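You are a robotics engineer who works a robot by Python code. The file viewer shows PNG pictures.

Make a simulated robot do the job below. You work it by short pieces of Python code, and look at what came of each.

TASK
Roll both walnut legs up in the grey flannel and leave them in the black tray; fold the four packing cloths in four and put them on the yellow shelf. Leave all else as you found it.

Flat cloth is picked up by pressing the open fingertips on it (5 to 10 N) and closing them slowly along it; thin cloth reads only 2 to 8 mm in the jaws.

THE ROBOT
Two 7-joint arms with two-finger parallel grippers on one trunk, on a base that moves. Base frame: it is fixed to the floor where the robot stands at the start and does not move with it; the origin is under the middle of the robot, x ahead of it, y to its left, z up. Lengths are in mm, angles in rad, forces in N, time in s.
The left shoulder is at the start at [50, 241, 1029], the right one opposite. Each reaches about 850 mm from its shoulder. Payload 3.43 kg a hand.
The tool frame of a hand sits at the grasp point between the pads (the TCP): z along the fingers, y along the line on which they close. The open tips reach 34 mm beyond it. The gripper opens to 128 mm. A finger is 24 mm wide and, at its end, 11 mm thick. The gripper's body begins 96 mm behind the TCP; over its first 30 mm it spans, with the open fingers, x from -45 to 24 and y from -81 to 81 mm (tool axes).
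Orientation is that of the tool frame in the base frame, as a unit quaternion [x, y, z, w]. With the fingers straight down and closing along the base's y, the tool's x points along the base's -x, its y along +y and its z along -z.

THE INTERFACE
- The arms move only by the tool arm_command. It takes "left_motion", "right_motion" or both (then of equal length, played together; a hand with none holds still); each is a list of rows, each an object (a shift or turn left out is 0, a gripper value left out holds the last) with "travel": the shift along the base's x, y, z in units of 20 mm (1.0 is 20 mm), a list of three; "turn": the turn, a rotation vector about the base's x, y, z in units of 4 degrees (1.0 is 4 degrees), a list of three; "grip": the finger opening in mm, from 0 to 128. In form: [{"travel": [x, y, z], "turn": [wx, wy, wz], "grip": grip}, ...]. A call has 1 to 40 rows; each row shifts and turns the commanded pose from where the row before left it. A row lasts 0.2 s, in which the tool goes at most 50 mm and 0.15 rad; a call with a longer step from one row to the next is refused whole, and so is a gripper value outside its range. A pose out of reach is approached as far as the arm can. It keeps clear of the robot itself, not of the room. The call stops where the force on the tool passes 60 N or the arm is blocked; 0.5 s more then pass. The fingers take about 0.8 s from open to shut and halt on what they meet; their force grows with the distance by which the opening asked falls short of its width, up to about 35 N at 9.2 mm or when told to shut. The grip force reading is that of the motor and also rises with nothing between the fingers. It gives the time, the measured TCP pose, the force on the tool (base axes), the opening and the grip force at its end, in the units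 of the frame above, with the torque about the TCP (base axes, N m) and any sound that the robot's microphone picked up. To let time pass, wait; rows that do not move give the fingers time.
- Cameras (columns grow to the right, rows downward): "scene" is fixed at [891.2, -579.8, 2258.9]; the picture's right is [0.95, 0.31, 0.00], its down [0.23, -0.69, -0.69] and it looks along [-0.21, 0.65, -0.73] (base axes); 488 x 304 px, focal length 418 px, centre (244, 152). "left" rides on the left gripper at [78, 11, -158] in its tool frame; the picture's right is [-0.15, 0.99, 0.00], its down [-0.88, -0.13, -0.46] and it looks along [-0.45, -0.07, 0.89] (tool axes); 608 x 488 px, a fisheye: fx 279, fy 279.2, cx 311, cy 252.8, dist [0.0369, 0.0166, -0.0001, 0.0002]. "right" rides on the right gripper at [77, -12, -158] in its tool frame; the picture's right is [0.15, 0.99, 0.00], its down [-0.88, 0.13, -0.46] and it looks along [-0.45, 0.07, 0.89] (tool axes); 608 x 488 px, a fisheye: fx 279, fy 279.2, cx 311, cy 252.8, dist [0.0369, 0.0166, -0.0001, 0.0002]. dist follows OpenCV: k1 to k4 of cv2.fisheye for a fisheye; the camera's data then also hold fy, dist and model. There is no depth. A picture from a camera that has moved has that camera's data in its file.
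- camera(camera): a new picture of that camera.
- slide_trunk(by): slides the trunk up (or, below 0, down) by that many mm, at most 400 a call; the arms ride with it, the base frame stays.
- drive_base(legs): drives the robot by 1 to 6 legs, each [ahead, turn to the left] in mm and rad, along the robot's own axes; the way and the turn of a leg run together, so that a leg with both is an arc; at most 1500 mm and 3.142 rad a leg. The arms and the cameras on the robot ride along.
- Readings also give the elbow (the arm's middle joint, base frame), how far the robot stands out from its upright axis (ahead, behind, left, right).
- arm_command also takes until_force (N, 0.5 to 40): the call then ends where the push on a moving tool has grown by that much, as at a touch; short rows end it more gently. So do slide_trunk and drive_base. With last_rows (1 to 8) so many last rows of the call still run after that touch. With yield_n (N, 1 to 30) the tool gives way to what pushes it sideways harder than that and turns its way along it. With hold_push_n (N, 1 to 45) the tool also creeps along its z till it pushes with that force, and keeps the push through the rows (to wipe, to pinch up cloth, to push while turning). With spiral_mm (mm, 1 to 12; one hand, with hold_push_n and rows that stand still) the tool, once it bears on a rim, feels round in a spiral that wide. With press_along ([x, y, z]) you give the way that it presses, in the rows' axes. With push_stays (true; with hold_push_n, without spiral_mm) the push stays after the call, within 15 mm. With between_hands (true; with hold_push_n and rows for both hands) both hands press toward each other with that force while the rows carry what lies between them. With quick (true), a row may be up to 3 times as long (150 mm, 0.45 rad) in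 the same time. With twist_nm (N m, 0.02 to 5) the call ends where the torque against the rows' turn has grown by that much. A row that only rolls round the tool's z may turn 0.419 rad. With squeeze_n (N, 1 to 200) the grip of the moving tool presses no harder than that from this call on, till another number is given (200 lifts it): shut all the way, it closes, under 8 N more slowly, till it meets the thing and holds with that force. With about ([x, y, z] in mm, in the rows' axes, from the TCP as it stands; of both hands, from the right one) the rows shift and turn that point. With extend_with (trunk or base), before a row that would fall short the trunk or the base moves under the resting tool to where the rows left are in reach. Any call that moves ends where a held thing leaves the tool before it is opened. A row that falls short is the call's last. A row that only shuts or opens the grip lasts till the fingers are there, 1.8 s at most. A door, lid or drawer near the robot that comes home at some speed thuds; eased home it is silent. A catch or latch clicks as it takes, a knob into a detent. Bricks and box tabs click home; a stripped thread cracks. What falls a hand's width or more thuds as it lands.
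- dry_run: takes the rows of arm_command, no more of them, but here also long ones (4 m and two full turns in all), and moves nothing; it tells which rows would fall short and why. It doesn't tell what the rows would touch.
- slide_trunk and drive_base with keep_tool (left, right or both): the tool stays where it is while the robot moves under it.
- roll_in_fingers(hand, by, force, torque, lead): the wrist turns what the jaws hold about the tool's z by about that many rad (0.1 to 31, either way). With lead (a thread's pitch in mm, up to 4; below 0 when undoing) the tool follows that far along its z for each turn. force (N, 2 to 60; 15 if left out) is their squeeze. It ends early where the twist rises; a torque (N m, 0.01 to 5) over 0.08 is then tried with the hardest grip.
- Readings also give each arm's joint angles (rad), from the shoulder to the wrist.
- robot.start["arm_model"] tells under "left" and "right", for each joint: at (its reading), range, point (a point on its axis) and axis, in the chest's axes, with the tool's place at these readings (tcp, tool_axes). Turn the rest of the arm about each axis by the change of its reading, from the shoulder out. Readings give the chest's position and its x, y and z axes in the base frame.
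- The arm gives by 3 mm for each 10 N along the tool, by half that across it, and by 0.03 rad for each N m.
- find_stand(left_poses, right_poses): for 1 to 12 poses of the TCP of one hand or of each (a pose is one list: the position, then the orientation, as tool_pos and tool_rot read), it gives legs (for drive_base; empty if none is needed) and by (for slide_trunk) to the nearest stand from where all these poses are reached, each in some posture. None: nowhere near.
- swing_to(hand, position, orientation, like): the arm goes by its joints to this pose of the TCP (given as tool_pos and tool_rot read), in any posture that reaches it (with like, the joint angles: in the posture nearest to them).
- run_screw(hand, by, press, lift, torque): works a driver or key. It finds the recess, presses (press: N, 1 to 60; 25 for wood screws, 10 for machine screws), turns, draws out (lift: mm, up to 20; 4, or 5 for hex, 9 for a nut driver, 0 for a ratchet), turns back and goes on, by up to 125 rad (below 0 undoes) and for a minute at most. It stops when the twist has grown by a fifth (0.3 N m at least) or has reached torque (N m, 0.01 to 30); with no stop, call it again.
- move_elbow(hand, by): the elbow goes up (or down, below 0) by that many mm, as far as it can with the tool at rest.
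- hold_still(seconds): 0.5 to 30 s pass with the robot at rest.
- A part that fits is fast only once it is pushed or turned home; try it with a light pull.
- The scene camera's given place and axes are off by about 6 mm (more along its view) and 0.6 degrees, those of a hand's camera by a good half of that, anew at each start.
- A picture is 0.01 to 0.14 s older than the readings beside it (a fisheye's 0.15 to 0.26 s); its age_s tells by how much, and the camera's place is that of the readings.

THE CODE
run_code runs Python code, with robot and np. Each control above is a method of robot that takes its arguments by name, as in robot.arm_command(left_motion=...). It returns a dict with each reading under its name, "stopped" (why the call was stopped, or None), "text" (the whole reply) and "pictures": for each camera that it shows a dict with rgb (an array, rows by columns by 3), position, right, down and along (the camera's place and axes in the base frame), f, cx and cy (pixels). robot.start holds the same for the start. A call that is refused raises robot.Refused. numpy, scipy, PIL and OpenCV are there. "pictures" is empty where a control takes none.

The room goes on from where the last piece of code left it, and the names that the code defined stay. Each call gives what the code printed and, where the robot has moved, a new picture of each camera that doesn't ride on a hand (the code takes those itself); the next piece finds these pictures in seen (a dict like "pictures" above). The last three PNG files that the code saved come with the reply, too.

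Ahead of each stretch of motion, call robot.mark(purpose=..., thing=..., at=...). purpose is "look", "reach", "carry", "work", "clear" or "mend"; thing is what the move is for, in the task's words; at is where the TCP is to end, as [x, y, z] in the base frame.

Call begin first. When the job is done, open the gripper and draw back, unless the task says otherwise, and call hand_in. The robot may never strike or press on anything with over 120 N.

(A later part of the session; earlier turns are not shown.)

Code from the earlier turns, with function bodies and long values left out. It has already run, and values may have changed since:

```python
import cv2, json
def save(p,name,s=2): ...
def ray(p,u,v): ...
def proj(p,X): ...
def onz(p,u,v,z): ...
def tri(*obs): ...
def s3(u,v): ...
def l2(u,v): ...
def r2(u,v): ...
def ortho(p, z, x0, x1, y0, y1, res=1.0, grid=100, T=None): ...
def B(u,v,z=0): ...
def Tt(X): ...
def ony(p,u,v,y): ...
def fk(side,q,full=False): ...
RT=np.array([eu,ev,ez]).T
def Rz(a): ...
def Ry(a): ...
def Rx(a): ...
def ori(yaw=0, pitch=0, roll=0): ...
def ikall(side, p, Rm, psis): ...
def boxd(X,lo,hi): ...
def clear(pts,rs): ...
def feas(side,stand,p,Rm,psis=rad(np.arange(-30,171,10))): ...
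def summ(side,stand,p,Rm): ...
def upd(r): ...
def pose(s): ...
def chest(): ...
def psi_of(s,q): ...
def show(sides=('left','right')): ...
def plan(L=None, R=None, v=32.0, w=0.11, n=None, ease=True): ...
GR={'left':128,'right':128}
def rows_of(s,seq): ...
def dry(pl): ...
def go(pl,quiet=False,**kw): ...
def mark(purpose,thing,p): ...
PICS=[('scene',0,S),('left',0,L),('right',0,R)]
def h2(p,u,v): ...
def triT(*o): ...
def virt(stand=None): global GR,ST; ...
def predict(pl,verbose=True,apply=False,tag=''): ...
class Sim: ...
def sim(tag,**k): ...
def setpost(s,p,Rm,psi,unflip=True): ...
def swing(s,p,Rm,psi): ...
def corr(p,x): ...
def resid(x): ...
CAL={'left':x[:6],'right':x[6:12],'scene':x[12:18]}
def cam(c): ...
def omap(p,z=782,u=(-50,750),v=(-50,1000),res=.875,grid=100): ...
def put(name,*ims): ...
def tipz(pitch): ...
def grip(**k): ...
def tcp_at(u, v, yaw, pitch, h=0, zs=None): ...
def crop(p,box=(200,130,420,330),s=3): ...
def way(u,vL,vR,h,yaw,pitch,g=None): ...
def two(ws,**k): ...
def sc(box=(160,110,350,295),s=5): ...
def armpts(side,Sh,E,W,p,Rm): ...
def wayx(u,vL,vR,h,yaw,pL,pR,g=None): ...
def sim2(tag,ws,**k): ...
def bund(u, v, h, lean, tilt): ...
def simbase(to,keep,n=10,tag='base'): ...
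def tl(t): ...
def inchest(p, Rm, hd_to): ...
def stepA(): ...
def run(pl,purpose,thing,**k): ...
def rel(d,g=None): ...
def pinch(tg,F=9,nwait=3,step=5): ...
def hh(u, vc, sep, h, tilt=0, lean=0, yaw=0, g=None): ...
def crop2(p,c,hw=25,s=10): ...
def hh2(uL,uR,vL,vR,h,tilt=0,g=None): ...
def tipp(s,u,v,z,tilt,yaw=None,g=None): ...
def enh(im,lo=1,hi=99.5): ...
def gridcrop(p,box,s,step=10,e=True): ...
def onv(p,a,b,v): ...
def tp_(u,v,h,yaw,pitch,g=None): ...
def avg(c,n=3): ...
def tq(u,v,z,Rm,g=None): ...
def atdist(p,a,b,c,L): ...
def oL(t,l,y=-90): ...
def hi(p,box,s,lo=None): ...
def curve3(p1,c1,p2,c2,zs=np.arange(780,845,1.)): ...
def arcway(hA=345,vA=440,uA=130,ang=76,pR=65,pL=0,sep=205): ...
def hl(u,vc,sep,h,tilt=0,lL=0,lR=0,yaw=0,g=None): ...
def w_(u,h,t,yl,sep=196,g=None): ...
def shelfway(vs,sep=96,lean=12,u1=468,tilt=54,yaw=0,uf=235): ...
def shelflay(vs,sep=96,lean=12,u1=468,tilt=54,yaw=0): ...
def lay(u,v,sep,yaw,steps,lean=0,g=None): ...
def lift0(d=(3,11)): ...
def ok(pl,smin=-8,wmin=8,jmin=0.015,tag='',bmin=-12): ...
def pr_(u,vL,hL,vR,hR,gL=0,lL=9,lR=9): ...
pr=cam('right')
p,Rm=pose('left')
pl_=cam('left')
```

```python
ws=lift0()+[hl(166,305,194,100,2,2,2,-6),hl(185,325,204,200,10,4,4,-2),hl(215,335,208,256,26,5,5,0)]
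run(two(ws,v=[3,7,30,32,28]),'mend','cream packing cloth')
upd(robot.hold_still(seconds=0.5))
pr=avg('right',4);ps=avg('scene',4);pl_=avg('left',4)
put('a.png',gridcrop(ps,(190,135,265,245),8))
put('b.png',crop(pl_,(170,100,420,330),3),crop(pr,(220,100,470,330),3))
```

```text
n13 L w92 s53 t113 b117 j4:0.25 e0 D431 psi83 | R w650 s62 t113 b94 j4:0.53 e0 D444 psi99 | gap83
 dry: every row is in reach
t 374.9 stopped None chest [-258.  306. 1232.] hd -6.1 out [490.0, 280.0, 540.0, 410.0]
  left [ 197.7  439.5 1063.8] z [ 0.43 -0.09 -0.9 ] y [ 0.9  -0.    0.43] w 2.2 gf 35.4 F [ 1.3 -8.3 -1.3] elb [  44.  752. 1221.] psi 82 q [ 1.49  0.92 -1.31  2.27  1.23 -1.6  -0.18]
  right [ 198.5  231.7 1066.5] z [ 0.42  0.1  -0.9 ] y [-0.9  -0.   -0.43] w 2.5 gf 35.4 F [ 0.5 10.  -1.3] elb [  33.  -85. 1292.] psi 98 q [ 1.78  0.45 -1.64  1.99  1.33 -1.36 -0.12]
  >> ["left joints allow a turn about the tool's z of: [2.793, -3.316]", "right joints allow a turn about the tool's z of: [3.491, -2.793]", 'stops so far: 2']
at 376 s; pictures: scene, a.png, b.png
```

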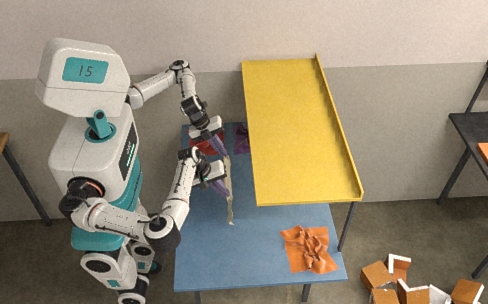

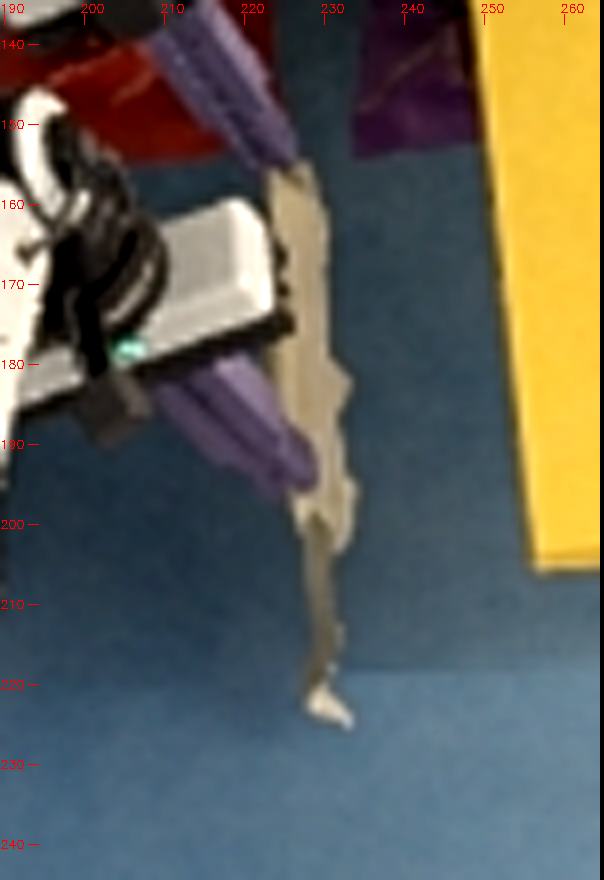

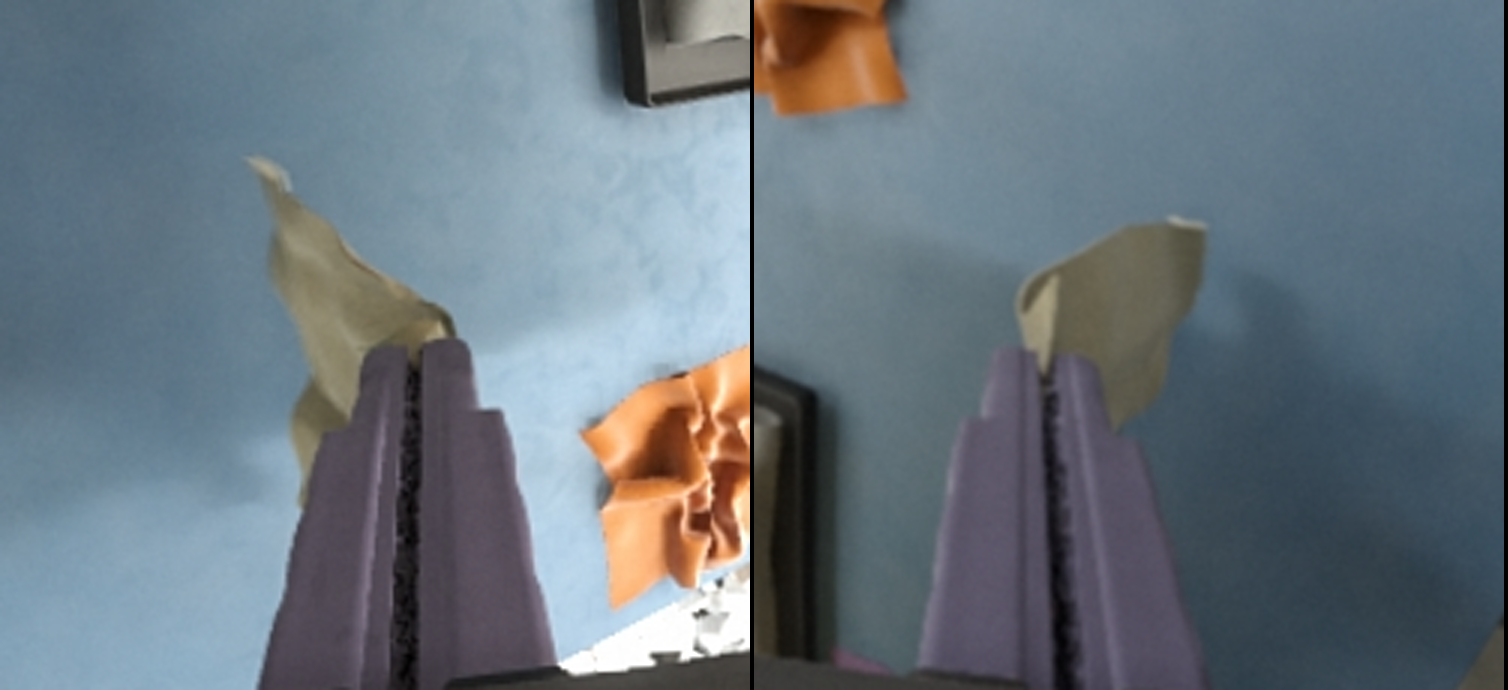

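```python
S=199
ws=[hl(292,335,S,228,42,5,5),hl(280,335,S,194,38,5,5),hl(200,335,S,112,22,4,4),hl(115,335,S,32,6,3,3),hl(84,335,S,8,0,2,2)]
run(two(ws,v=[26,18,30,30,16]),'mend','cream packing cloth',quiet=True)
ws=[hl(84,335,S,9,0,2,2,0,36),hl(88,335,S+2,40,0,1,1,0,36),hl(172,335,222,75,0,0,0,0,40)]
run(two(ws,v=[.3,18,30]),'reach','cream packing cloth')
pl_=avg('left',5);pr=avg('right',5)
put('b.png',omap(pl_,784,(20,330),(330,490),.3,20),omap(pr,784,(20,330),(180,340),.3,20))
```

```text
n16 L w95 s32 t119 b78 j4:0.27 e0 D333 psi85 | R w637 s32 t119 b93 j4:0.55 e0 D398 psi95 | gap114
 dry: every row is in reach
          n13 L w111 s82 t120 b78 j4:0.35 e0 D382 psi85 | R w633 s81 t119 b90 j4:0.63 e0 D450 psi96 | gap106
 dry: every row is in reach
t 384.8 stopped None chest [-258.  306. 1232.] hd -6.1 out [500.0, 280.0, 510.0, 380.0]
  left [172.2 449.5 888.2] z [-0.01  0.01 -1.  ] y [ 1.   -0.   -0.01] w 40.0 gf 0.1 F [ 0.3  0.1 -0.6] elb [  55.  723. 1153.] psi 84 q [ 1.21  0.79 -1.49  1.92  1.28 -1.5  -0.34]
  right [172.  220.7 888.5] z [-0.01 -0.01 -1.  ] y [-1.    0.    0.01] w 40.3 gf 0.0 F [-0.6  1.7 -1.2] elb [  57.  -43. 1197.] psi 96 q [ 1.47  0.3  -1.78  1.61  1.47 -1.35 -0.34]
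  >> ["left joints allow a turn about the tool's z of: [2.618, -3.491]", "right joints allow a turn about the tool's z of: [3.316, -2.618]", 'stops so far: 2']
at 385 s; pictures: scene, b.png
```

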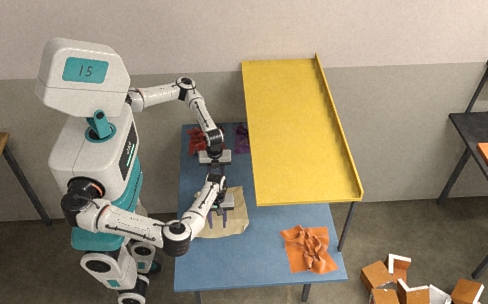

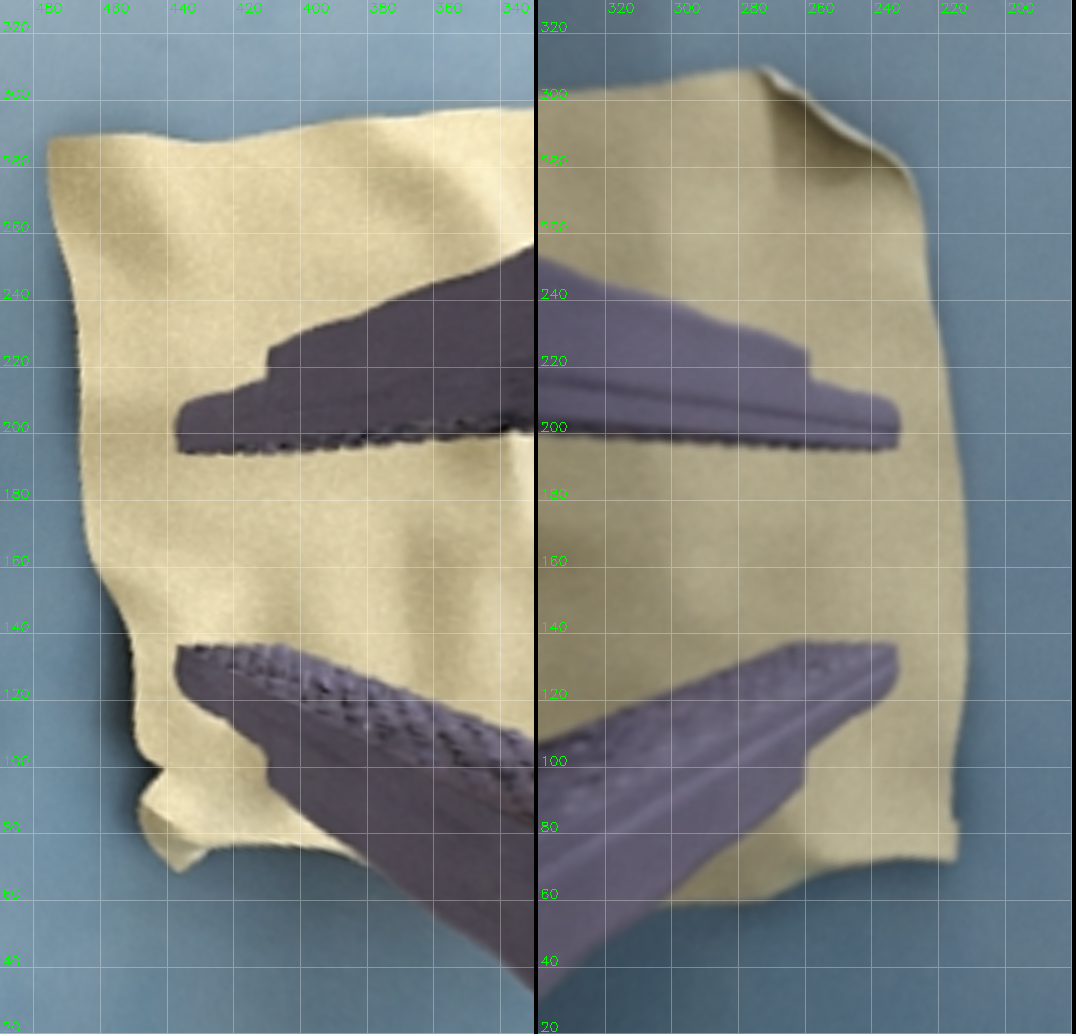

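```python
run(two([hl(177,336.5,212,8,0,0,0,5.7,40)],v=24),'reach','cream packing cloth',quiet=True)
a,b=hl(177,336.5,212,1,0,0,0,5.7)
pinch({'left':a[0],'right':b[0]})
with Sim():
    ws=lift0()+[hl(180,332,211,70,2,0,0,0),hl(200,300,211,138,16,0,0,-24)]+lay(232,258,211,-45,[(0,124,26),(6,98,28),(55,52,28),(100,19,28),(116,13,28)])
    predict(two(ws,v=[3,7,26,28,22,14,22,20,10],w=.11),apply=True)
```

```text
n5 L w123 s82 t119 b135 j6:0.52 e0 D402 psi85 | R w632 s79 t119 b79 j2:0.62 e0 D487 psi96 | gap108
 dry: every row is in reach
t 390.4 stopped None chest [-260.  306. 1232.] hd -6.1 out [520.0, 280.0, 500.0, 360.0]
  left [166.3 441.5 815.7] z [ 0.01 -0.   -1.  ] y [1.   0.1  0.01] w 2.5 gf 34.8 F [0. 0. 8.] elb [  52.  711. 1121.] psi 85 q [ 1.09  0.74 -1.56  1.82  1.14 -1.36 -0.24]
  right [187.3 231.8 815.8] z [ 0.01  0.   -1.  ] y [-1.   -0.1  -0.01] w 2.2 gf 34.8 F [-1.3 -0.2  9.3] elb [  56.  -20. 1154.] psi 95 q [ 1.33  0.22 -1.83  1.42  1.37 -1.23 -0.51]
  >> ["left joints allow a turn about the tool's z of: [2.793, -4.014]", "right joints allow a turn about the tool's z of: [4.189, -2.443]", 'stops so far: 2']
          n24 L w85 s18 t81 b125 j6:0.53 e0 D433 psi90 | R w508 s82 t81 b18 j2:0.29 e0 D488 psi92 | gap105
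at 390 s; pictures: scene
```

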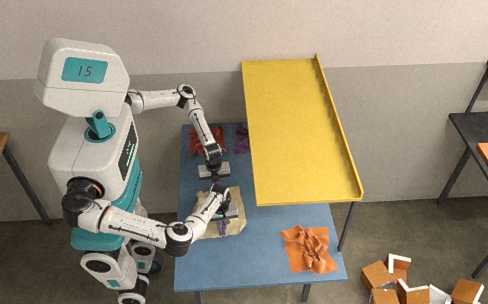

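```python
ws=lift0()+[hl(180,332,211,70,2,0,0,0),hl(200,300,211,138,16,0,0,-24)]+lay(232,258,211,-45,[(0,124,26),(6,98,28),(55,52,28),(100,19,28),(116,12,28)])
run(two(ws,v=[3,7,26,28,22,14,22,20,10],w=.11),'work','cream packing cloth')
ws=lay(232,258,211,-45,[(116,14,28),(120,46,20)],g=22)+[hl(170,322,172,80,6,5,4,-15,50),hl(184,306,110,70,0,14,4,46,56)]
run(two(ws,v=[.6,16,28,28],w=.12),'reach','cream packing cloth')
pl_=avg('left',5);pr=avg('right',5)
put('b.png',omap(pl_,787,(30,340),(150,470),.4,20),omap(pr,787,(30,340),(150,470),.4,20))
```

```text
n24 L w85 s18 t80 b125 j6:0.53 e0 D433 psi90 | R w508 s82 t80 b18 j2:0.29 e0 D488 psi92 | gap105
 dry: every row is in reach
t 395.6 stopped None chest [-258.  306. 1232.] hd -6.1 out [480.0, 280.0, 540.0, 300.0]
  left [212.6 426.1 819.2] z [ 0.33 -0.33 -0.88] y [ 0.63 -0.62  0.47] w 2.5 gf 35.1 F [ 0.7  0.1 -0.7] elb [   9.  759. 1124.] psi 89 q [ 1.    0.94 -1.56  1.94  0.83 -0.84 -1.05]
  right [ 63.6 275.7 818.8] z [ 0.33 -0.34 -0.88] y [-0.63  0.62 -0.47] w 2.2 gf 35.2 F [-1.  -0.3  0.9] elb [  57.   79. 1126.] psi 90 q [ 1.24 -0.1  -2.    1.76  0.95 -1.7   1.12]
  >> ["left joints allow a turn about the tool's z of: [2.793, -5.236]", "right joints allow a turn about the tool's z of: [2.269, -2.618]", 'stops so far: 2']
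          n29 L w84 s83 t77 b108 j4:0.42 e0 D383 psi73 | R w508 s18 t76 b17 j6:0.30 e0 D522 psi94 | gap64
 dry: every row is in reach
t 402.3 stopped None chest [-258.  306. 1232.] hd -6.1 out [590.0, 280.0, 480.0, 320.0]
  left [138.9 349.8 883.9] z [ 0.17 -0.17 -0.97] y [0.7  0.72 0.  ] w 56.5 gf 0.1 F [ 2.7 -0.3 -1.3] elb [  58.  687. 1103.] psi 74 q [ 1.04  0.65 -1.41  2.09  0.96 -1.45  0.74]
  right [225.  265.7 884.2] z [-0.05  0.05 -1.  ] y [-0.69 -0.72 -0.  ] w 56.2 gf 0.0 F [-0.3 -1.8 -0.7] elb [  69.   13. 1183.] psi 93 q [ 1.42  0.11 -1.72  1.23  1.56 -1.35 -1.36]
  >> ["left joints allow a turn about the tool's z of: [4.189, -2.967]", "right joints allow a turn about the tool's z of: [4.363, -1.571]", 'stops so far: 2']
at 402 s; pictures: scene, b.png
```

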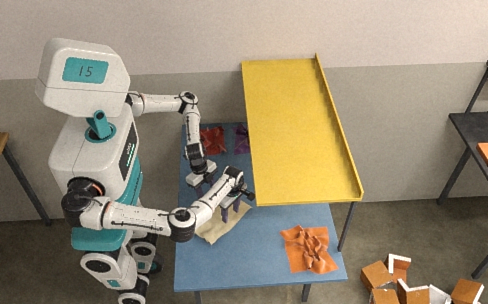

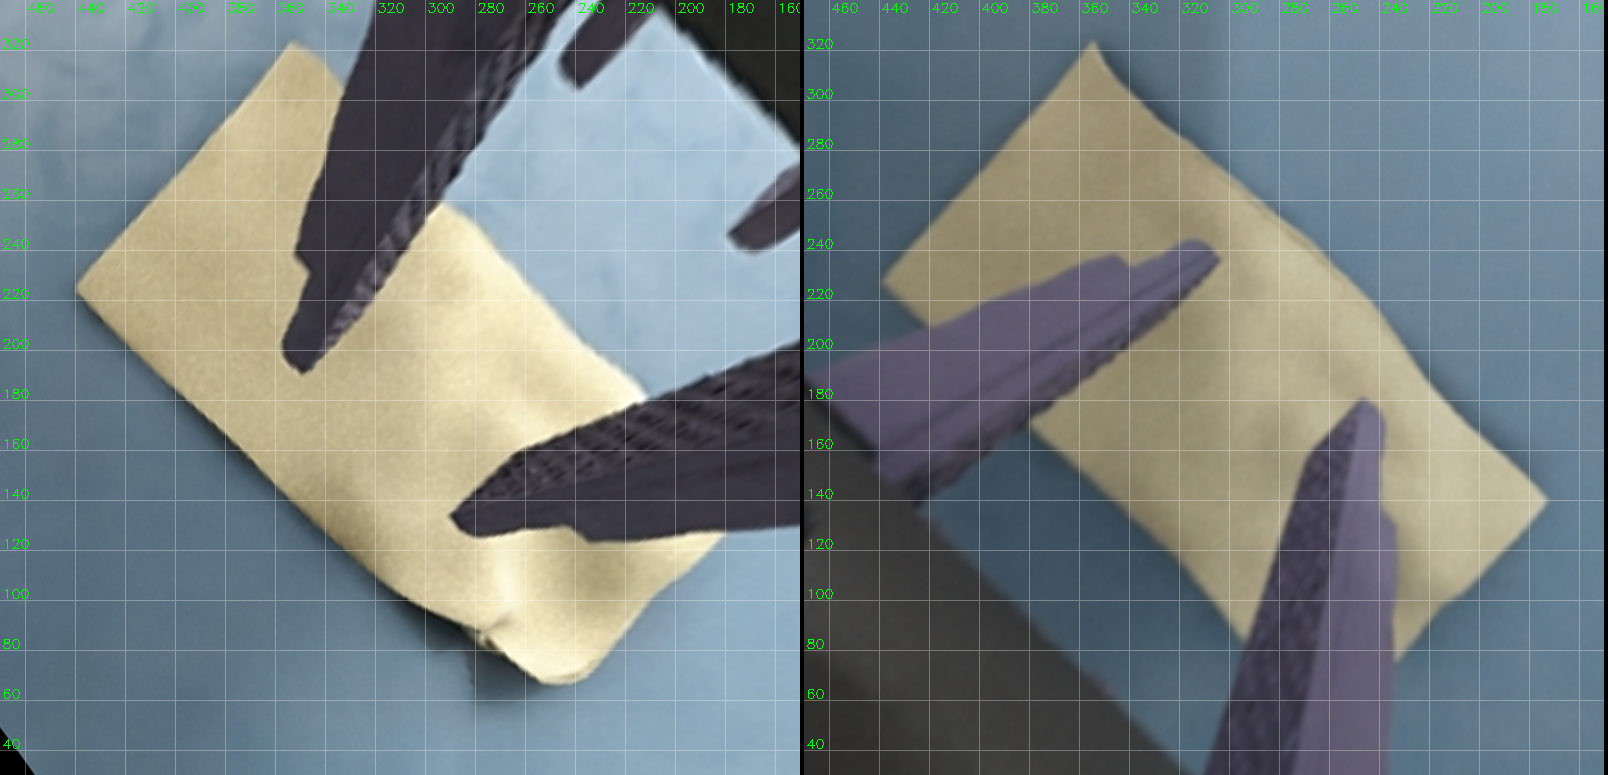

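```python
pr=avg('right',14)
put('a.png',hi(pr,(200,150,440,260),5))
```

```text
at 402 s; pictures: a.png
```

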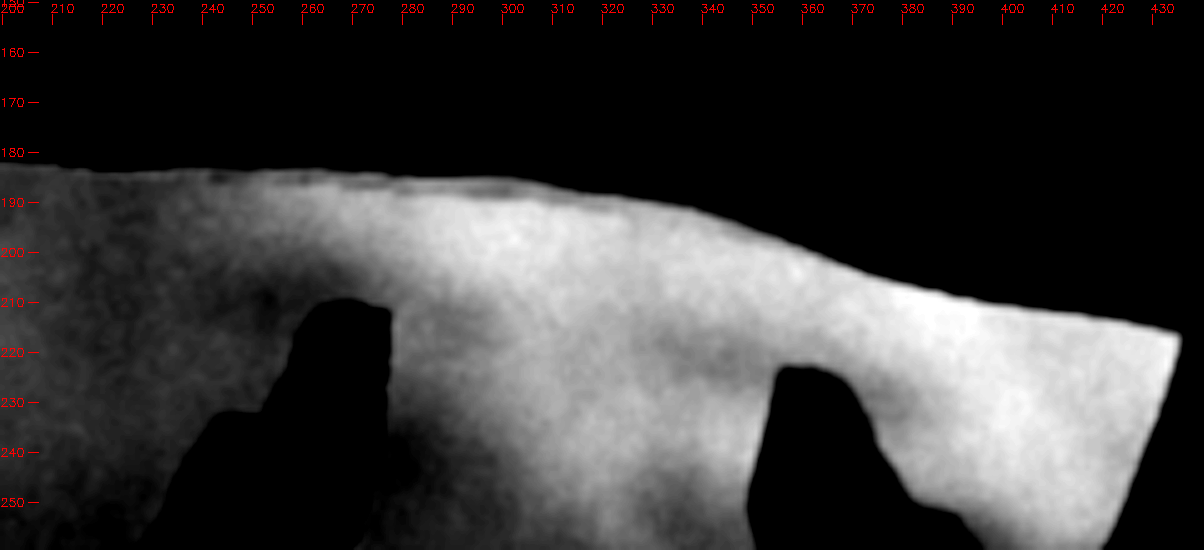

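```python
def pinch(tg,F=9,nwait=3,step=5,tail=1):
    out={};n=int(np.ceil((max(GR[s] for s in tg)-12)/step))
    for s,p in tg.items():
        d=np.array(p,float)-pose(s)[0];g=GR[s]
        rows=[{'travel':(RT@(d*[1,1,.6])/20).tolist()},{'travel':(RT@(d*[0,0,.4])/20).tolist()}]+[{} for _ in range(nwait)]
        rows+=[{'grip':float(x)} for x in list(np.linspace(g,12,n+1)[1:])+[0]]+[{} for _ in range(tail)]
        out[s+'_motion']=rows
    upd(robot.arm_command(**out,hold_push_n=F,press_along=[0,0,-1]))
    for s in tg:GR[s]=0
    show(tuple(tg))
run(two([hl(184.5,307,89,11,0,13,2,47.5,56)],v=22),'reach','cream packing cloth',quiet=True)
a,b=hl(184.5,307,89,4,0,13,2,47.5)
pinch({'left':a[0],'right':b[0]},tail=3)
pl_=cam('left');pr=avg('right',4)
put('a.png',crop(pl_,(160,130,480,330),3),crop(pr,(160,130,480,330),3))
put('b.png',hi(pr,(270,170,370,250),9))
```

```text
n5 L w160 s157 t121 b108 j4:0.44 e0 D376 psi73 | R w559 s22 t122 b57 j2:0.45 e0 D532 psi94 | gap35
 dry: every row is in reach
t 419.0 stopped None chest [-260.  306. 1232.] hd -6.1 out [570.0, 280.0, 460.0, 300.0]
  left [146.2 340.8 817.5] z [ 0.17 -0.16 -0.97] y [ 0.67  0.74 -0.  ] w 4.0 gf 4.7 F [ 0.2 -1.5  9.1] elb [  49.  672. 1073.] psi 73 q [ 0.93  0.59 -1.46  1.93  0.84 -1.33  0.71]
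  right [218.4 276.7 817. ] z [-0.02  0.02 -1.  ] y [-0.68 -0.74 -0.  ] w 5.4 gf 6.7 F [ 0.4 -1.2  9. ] elb [  65.   36. 1150.] psi 94 q [ 1.32  0.04 -1.8   1.14  1.47 -1.24 -1.37]
  >> ["left joints allow a turn about the tool's z of: [4.363, -3.142]", "right joints allow a turn about the tool's z of: [4.363, -1.571]", 'stops so far: 2']
at 419 s; pictures: scene, a.png, b.png
```

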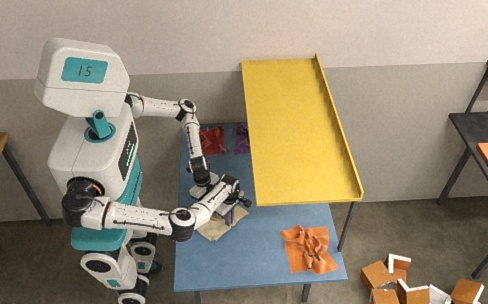

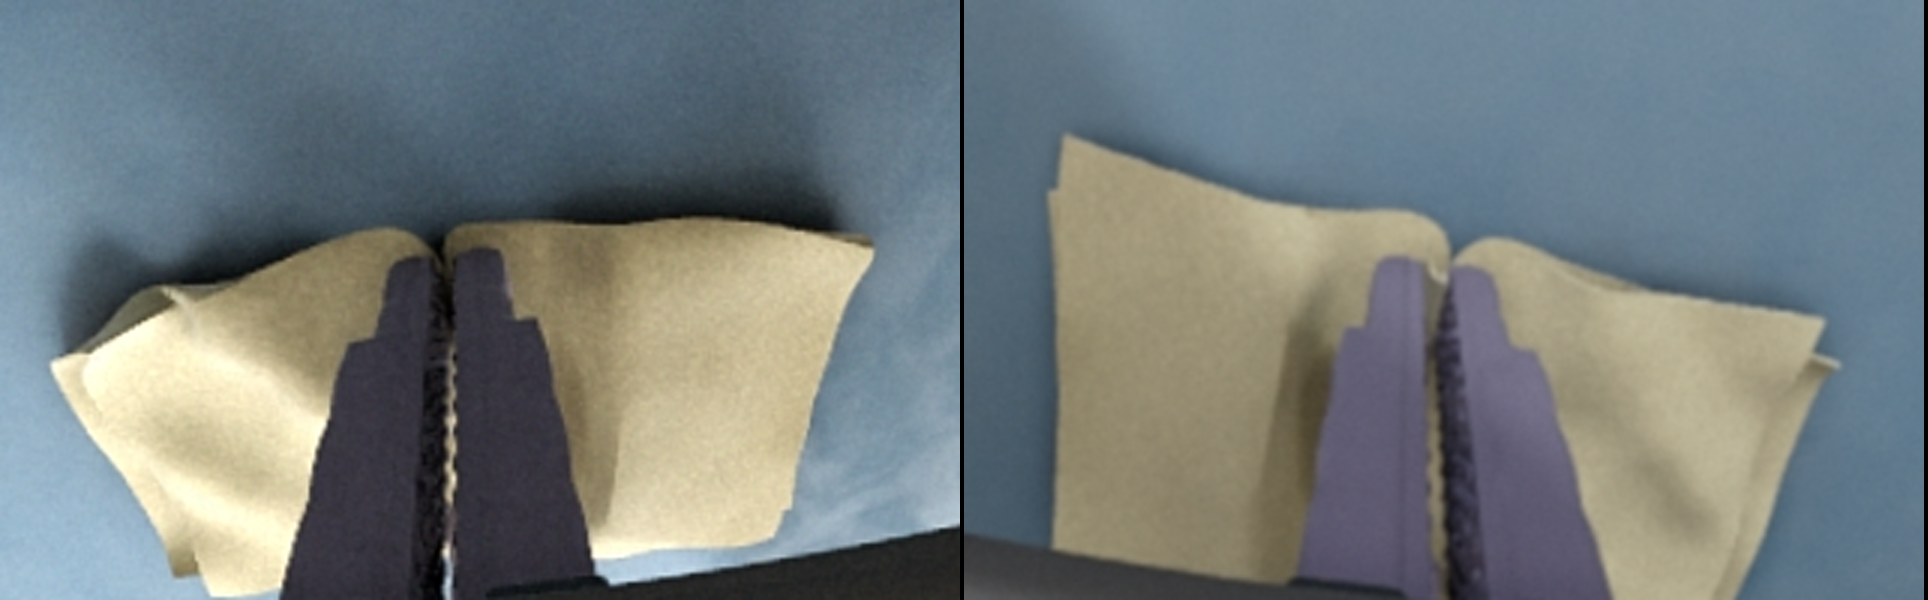

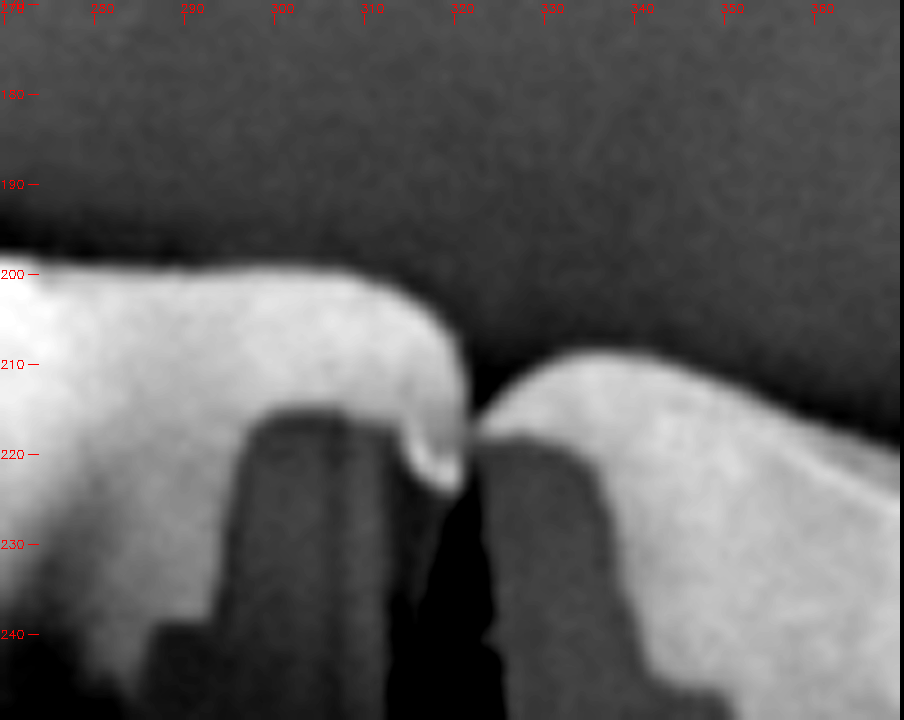

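```python
pl=rel({s:[[0,0,1.5],[0,0,3],[0,0,3.5],[0,0,3.5],[0,0,3.5]] for s in('left','right')})
mark('work','cream packing cloth',pose('left')[0]+[0,0,38]);go(pl)
pl=rel({s:[[0,0,3],[0,0,9],[0,0,20],[0,0,31],[0,0,36]] for s in('left','right')})
go(pl)
pl_=cam('left');pr=avg('right',4)
put('a.png',crop(pl_,(160,130,480,330),3),crop(pr,(160,130,480,330),3))
put('b.png',hi(pr,(250,160,390,260),7))
```

```text
t 420.1 stopped None chest [-259.  306. 1232.] hd -6.1 out [570.0, 280.0, 460.0, 300.0]
  left [146.2 340.9 817.6] z [ 0.17 -0.16 -0.97] y [ 0.67  0.74 -0.01] w 3.6 gf 3.6 F [ 2.  -2.7  0.3] elb [  49.  672. 1073.] psi 73 q [ 0.93  0.59 -1.46  1.93  0.84 -1.34  0.71]
  right [217.9 276.3 817.8] z [-0.02  0.02 -1.  ] y [-0.68 -0.74 -0.  ] w 4.7 gf 3.8 F [ 0.9 -0.2  2. ] elb [  65.   35. 1150.] psi 94 q [ 1.32  0.04 -1.8   1.14  1.47 -1.24 -1.36]
  >> ["left joints allow a turn about the tool's z of: [4.363, -3.142]", "right joints allow a turn about the tool's z of: [4.363, -1.571]", 'stops so far: 2']
t 421.7 stopped None chest [-258.  306. 1232.] hd -6.1 out [570.0, 280.0, 460.0, 310.0]
  left [146.2 342.7 851.4] z [ 0.17 -0.16 -0.97] y [ 0.67  0.74 -0.01] w 2.5 gf 34.5 F [1.7 1.3 0.2] elb [  55.  676. 1086.] psi 72 q [ 0.98  0.61 -1.42  2.    0.9  -1.41  0.72]
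  right [218.3 275.8 852.3] z [-0.02  0.02 -1.  ] y [-0.68 -0.73 -0.  ] w 2.5 gf 35.0 F [-0.6 -0.5 -2.1] elb [  68.   26. 1167.] psi 93 q [ 1.37  0.07 -1.76  1.21  1.49 -1.3  -1.34]
  >> ["left joints allow a turn about the tool's z of: [4.363, -3.142]", "right joints allow a turn about the tool's z of: [4.363, -1.571]", 'stops so far: 2']
at 422 s; pictures: scene, a.png, b.png
```

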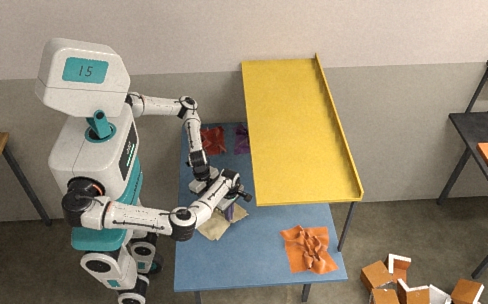

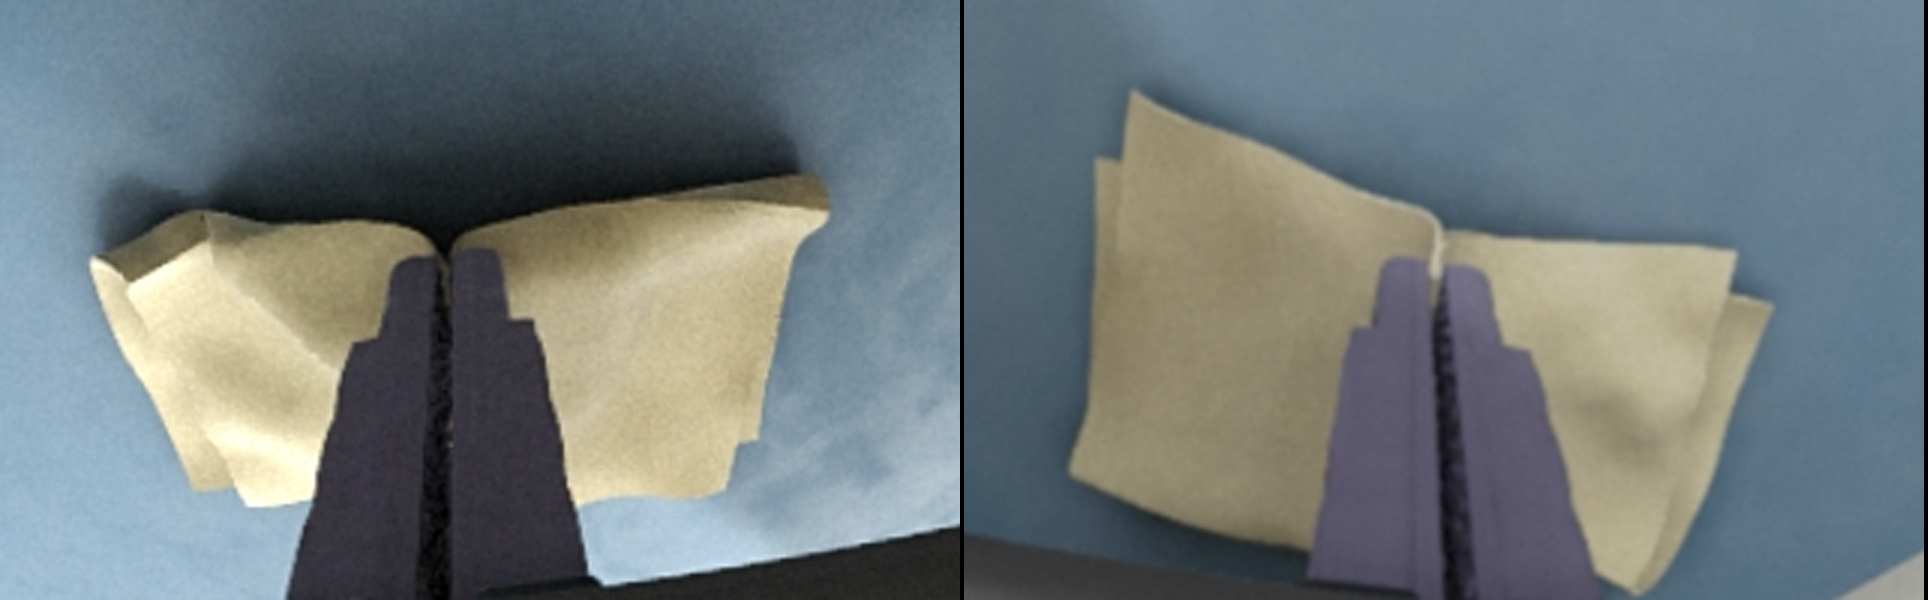

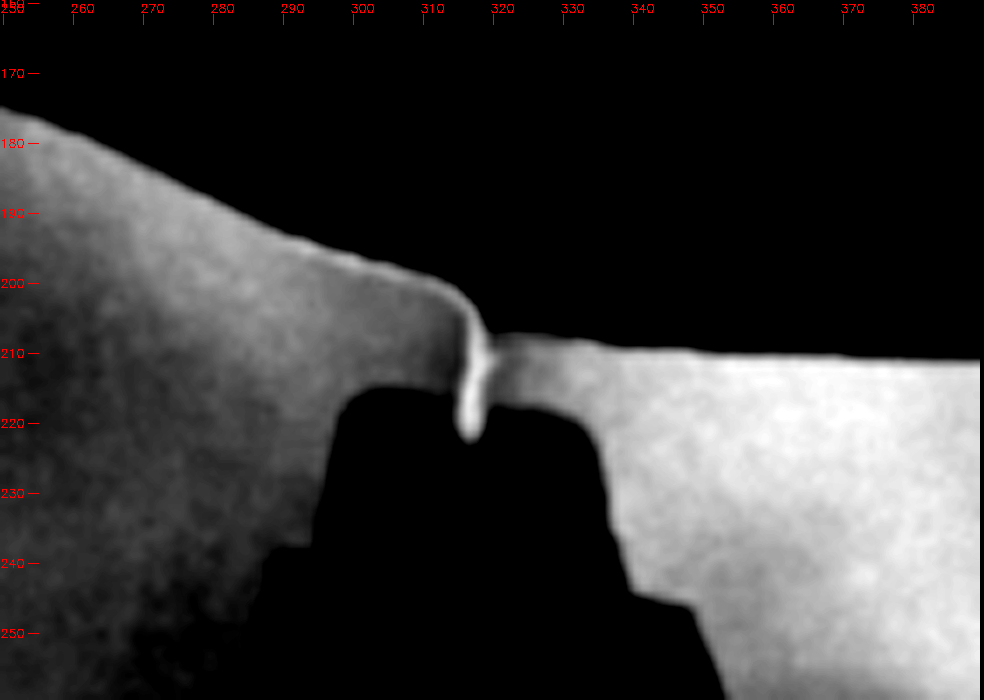

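```python
prev=[corr(p,CAL['right']) for c,t,p in PICS if c=='right' and 418<t<420][-1]
def d2(p,a,b,z=785):
    A,Bb=Tt(onz(p,*a,z)),Tt(onz(p,*b,z));return A[:2].round(0),Bb[:2].round(0),np.linalg.norm(A-Bb).round(0)
print('before lower',d2(prev,(188.3,193),(452,252)),'top',d2(prev,(194,175),(447,236),788))
print('now    lower',d2(pr,(203.7,182.7),(429.3,231)),'top',d2(pr,(216.3,160),(417,214),788))
ps=avg('scene',6)
put('a.png',gridcrop(ps,(185,195,255,250),14))
```

```text
before lower (array([298., 337.]), array([140., 192.]), np.float64(215.0)) top (array([305., 322.]), array([159., 191.]), np.float64(197.0))
now    lower (array([297., 337.]), array([146., 196.]), np.float64(207.0)) top (array([305., 314.]), array([170., 200.]), np.float64(177.0))
at 422 s; pictures: a.png
```

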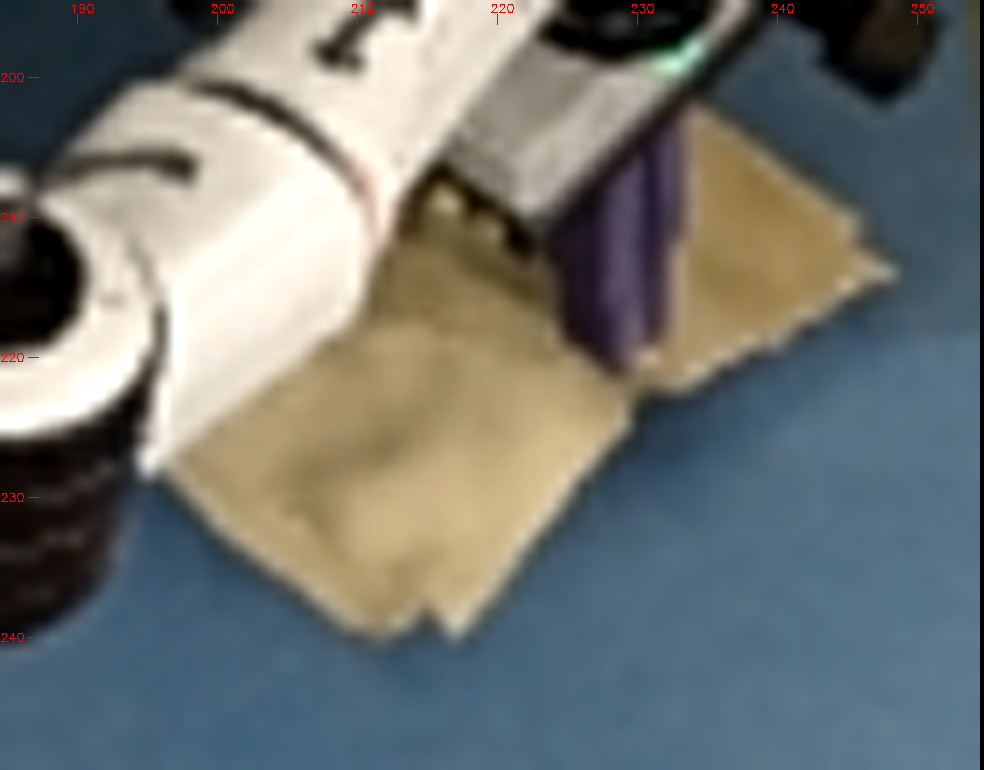

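```python
pl=rel({s:[[0,0,5],[0,0,14],[0,0,22],[0,0,26]] for s in('left','right')})
go(pl)
pl_=cam('left');pr=avg('right',4);ps=avg('scene',6)
put('a.png',crop(pl_,(160,130,480,330),3),gridcrop(pr,(180,120,460,330),3,20))
put('b.png',gridcrop(ps,(185,195,255,250),14))
```

```text
t 423.0 stopped None chest [-258.  306. 1232.] hd -6.1 out [570.0, 280.0, 460.0, 310.0]
  left [146.1 342.3 877.4] z [ 0.17 -0.16 -0.97] y [ 0.67  0.74 -0.01] w 2.5 gf 34.9 F [ 0.3 -1.2 -2. ] elb [  60.  676. 1095.] psi 72 q [ 1.01  0.61 -1.38  2.04  0.95 -1.47  0.74]
  right [218.2 275.9 878.7] z [-0.02  0.02 -1.  ] y [-0.68 -0.73 -0.  ] w 2.5 gf 35.0 F [ 1.  -1.  -2.5] elb [  70.   21. 1180.] psi 93 q [ 1.41  0.09 -1.73  1.25  1.51 -1.35 -1.32]
  >> ["left joints allow a turn about the tool's z of: [4.189, -2.967]", "right joints allow a turn about the tool's z of: [4.363, -1.571]", 'stops so far: 2']
at 423 s; pictures: scene, a.png, b.png
```

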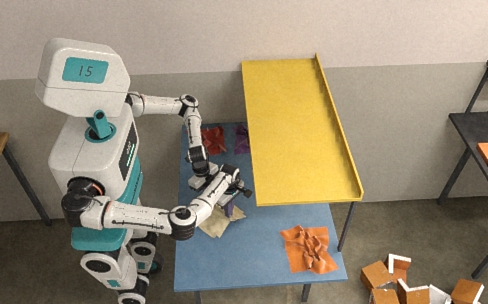

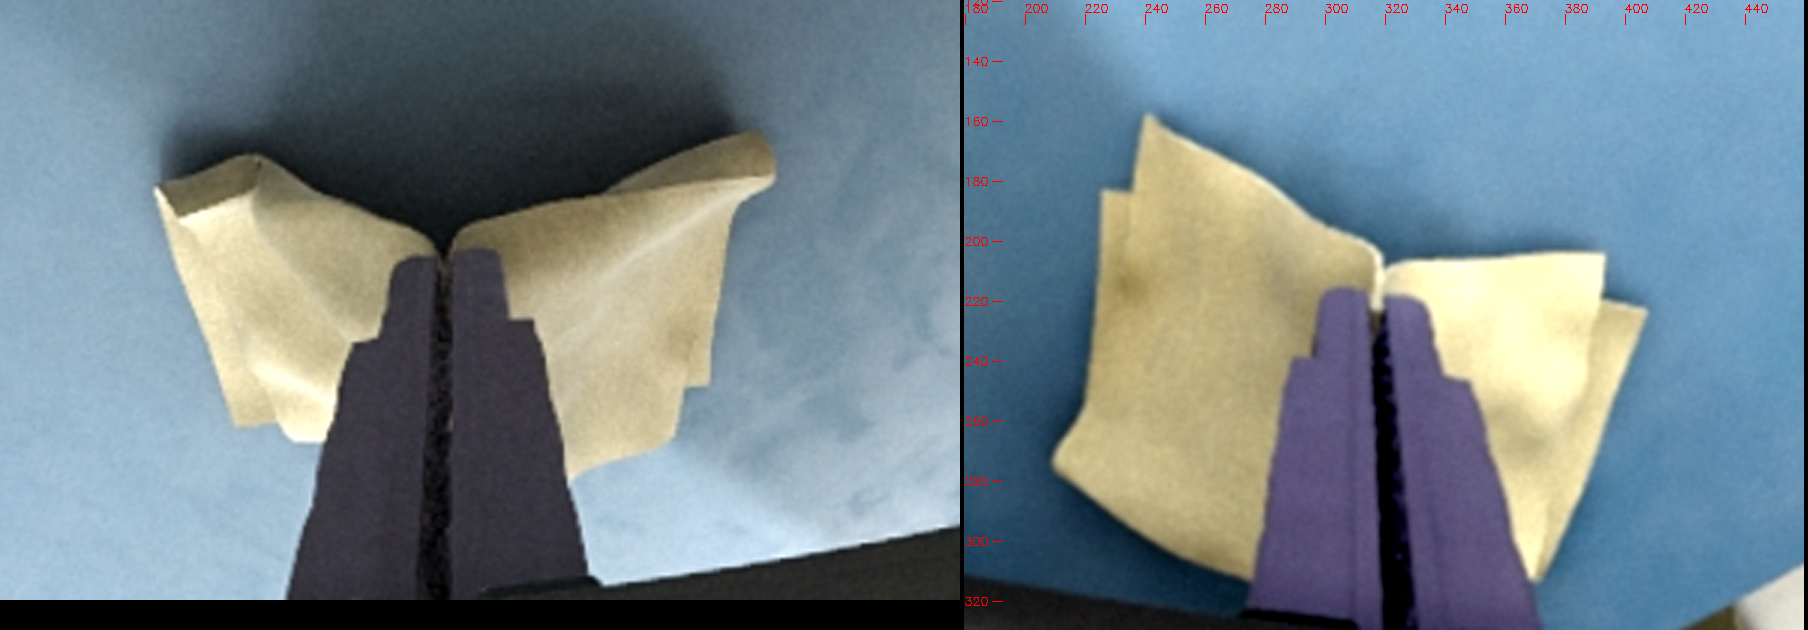

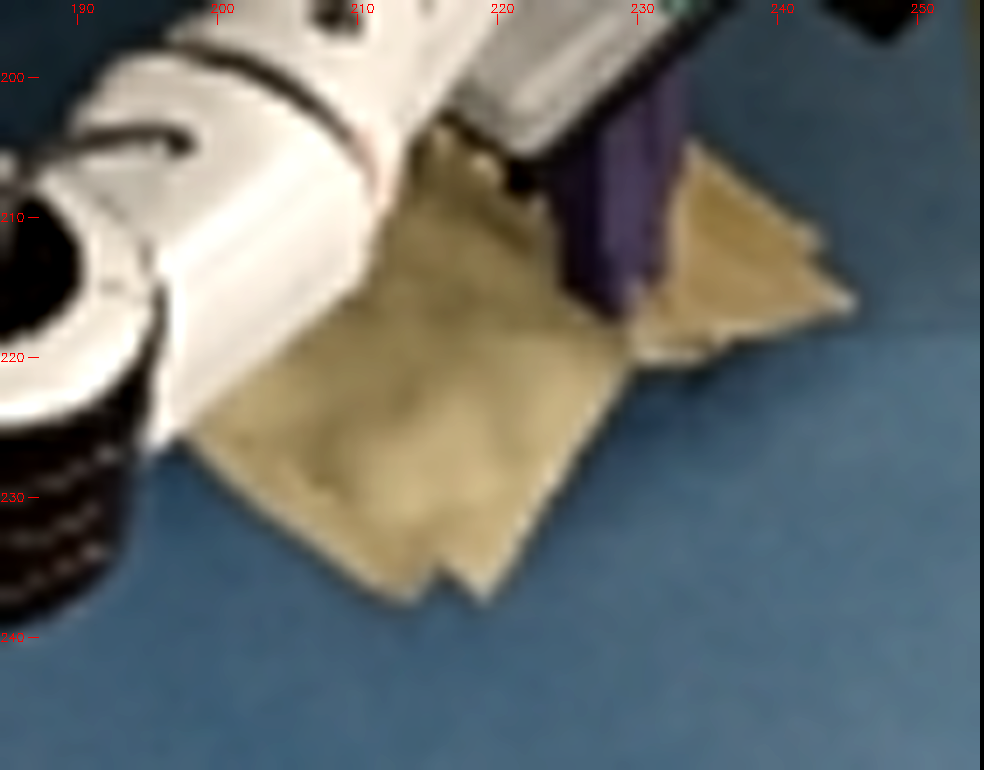

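```python
print('now    lower',d2(pr,(225.5,182.5),(407.5,223)),'top',d2(pr,(240.5,157.5),(393,204),788))
```

```text
now    lower (array([285., 332.]), array([151., 209.]), np.float64(182.0)) top (array([294., 304.]), array([178., 212.]), np.float64(148.0))
at 423 s; pictures: none, as the robot has not moved
```

```python
ps=avg('scene',12);box=(200,200,250,245);s=20
im=gridcrop(ps,box,s,5)
for f in np.linspace(0,1,9):
    for k,c in((0,(255,0,0)),(15,(0,255,0))):
        X=np.array([285,332,785.])*(1-f)+np.array([151,209,785.])*f+k*4*f*(1-f)*np.array([-.68,.73,0])
        q=np.array(proj(ps,B(*X))).ravel();cv2.circle(im,(int((q[0]-box[0]+.5)*s),int((q[1]-box[1]+.5)*s)),3,c,-1)
put('a.png',im)
```

```text
at 423 s; pictures: a.png
```

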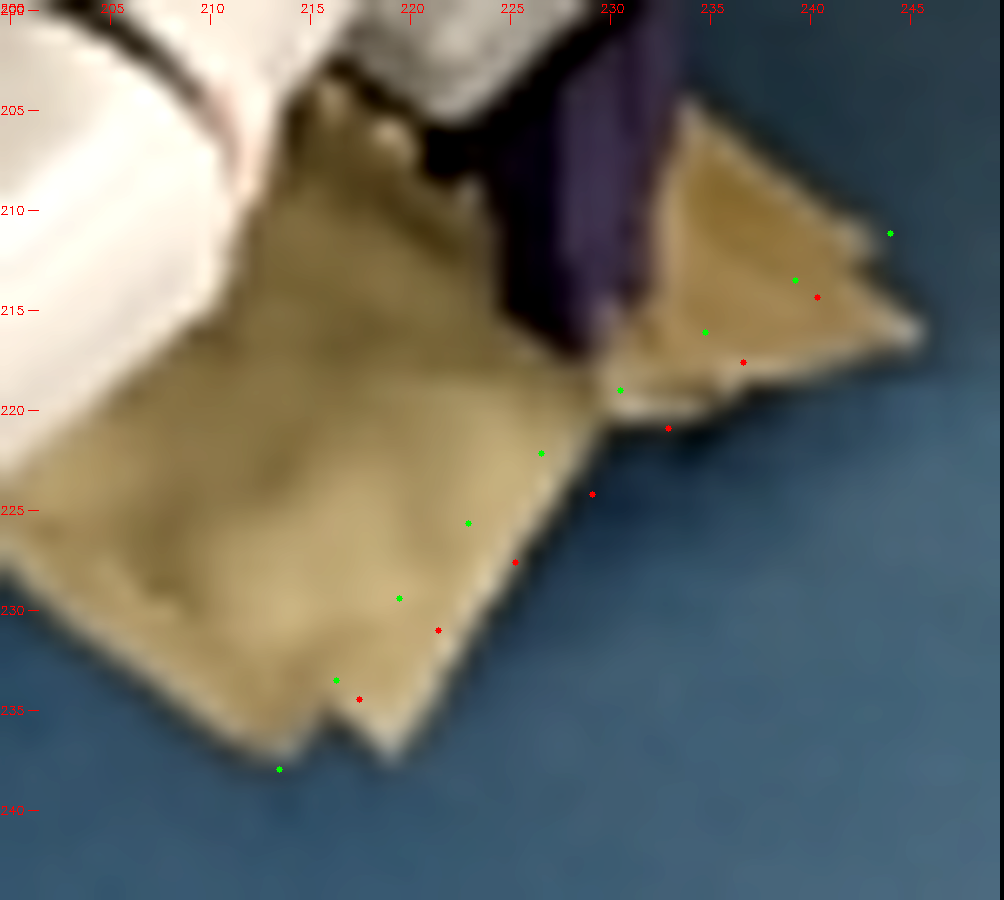

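```python
ws=[hl(184,307,90,110,0,13,2,46),hl(180,280,90,185,8,11,5,27),hl(188,232,90,280,20,9,8,6)]
run(two(ws,v=[24,32,34]),'carry','cream packing cloth')
pl_=avg('left',4);pr=avg('right',4);ps=avg('scene',4)
put('a.png',gridcrop(ps,(180,150,265,240),10))
put('b.png',crop(pl_,(200,100,420,330),3),crop(pr,(200,100,420,330),3))
```

```text
n11 L w168 s88 t183 b96 j6:0.22 e0 D365 psi78 | R w560 s19 t185 b64 j4:0.49 e0 D515 psi91 | gap35
 dry: every row is in reach
t 425.7 stopped None chest [-258.  306. 1232.] hd -6.1 out [490.0, 280.0, 390.0, 470.0]
  left [ 171.   281.  1092.9] z [ 0.35 -0.12 -0.93] y [0.93 0.1  0.34] w 2.2 gf 35.1 F [ 2.7 -0.6 -0.6] elb [ 121.  599. 1240.] psi 82 q [ 1.58  0.36 -1.31  1.99  1.3  -1.74  0.19]
  right [ 182.3  181.6 1092.3] z [ 0.32  0.17 -0.93] y [-0.94 -0.1  -0.34] w 2.5 gf 34.8 F [ 1.9  1.  -1.6] elb [   0. -137. 1281.] psi 92 q [ 1.76  0.65 -1.51  2.01  1.52 -1.4  -0.42]
  >> ["left joints allow a turn about the tool's z of: [3.142, -2.793]", "right joints allow a turn about the tool's z of: [3.316, -2.443]", 'stops so far: 2']
at 426 s; pictures: scene, a.png, b.png
```

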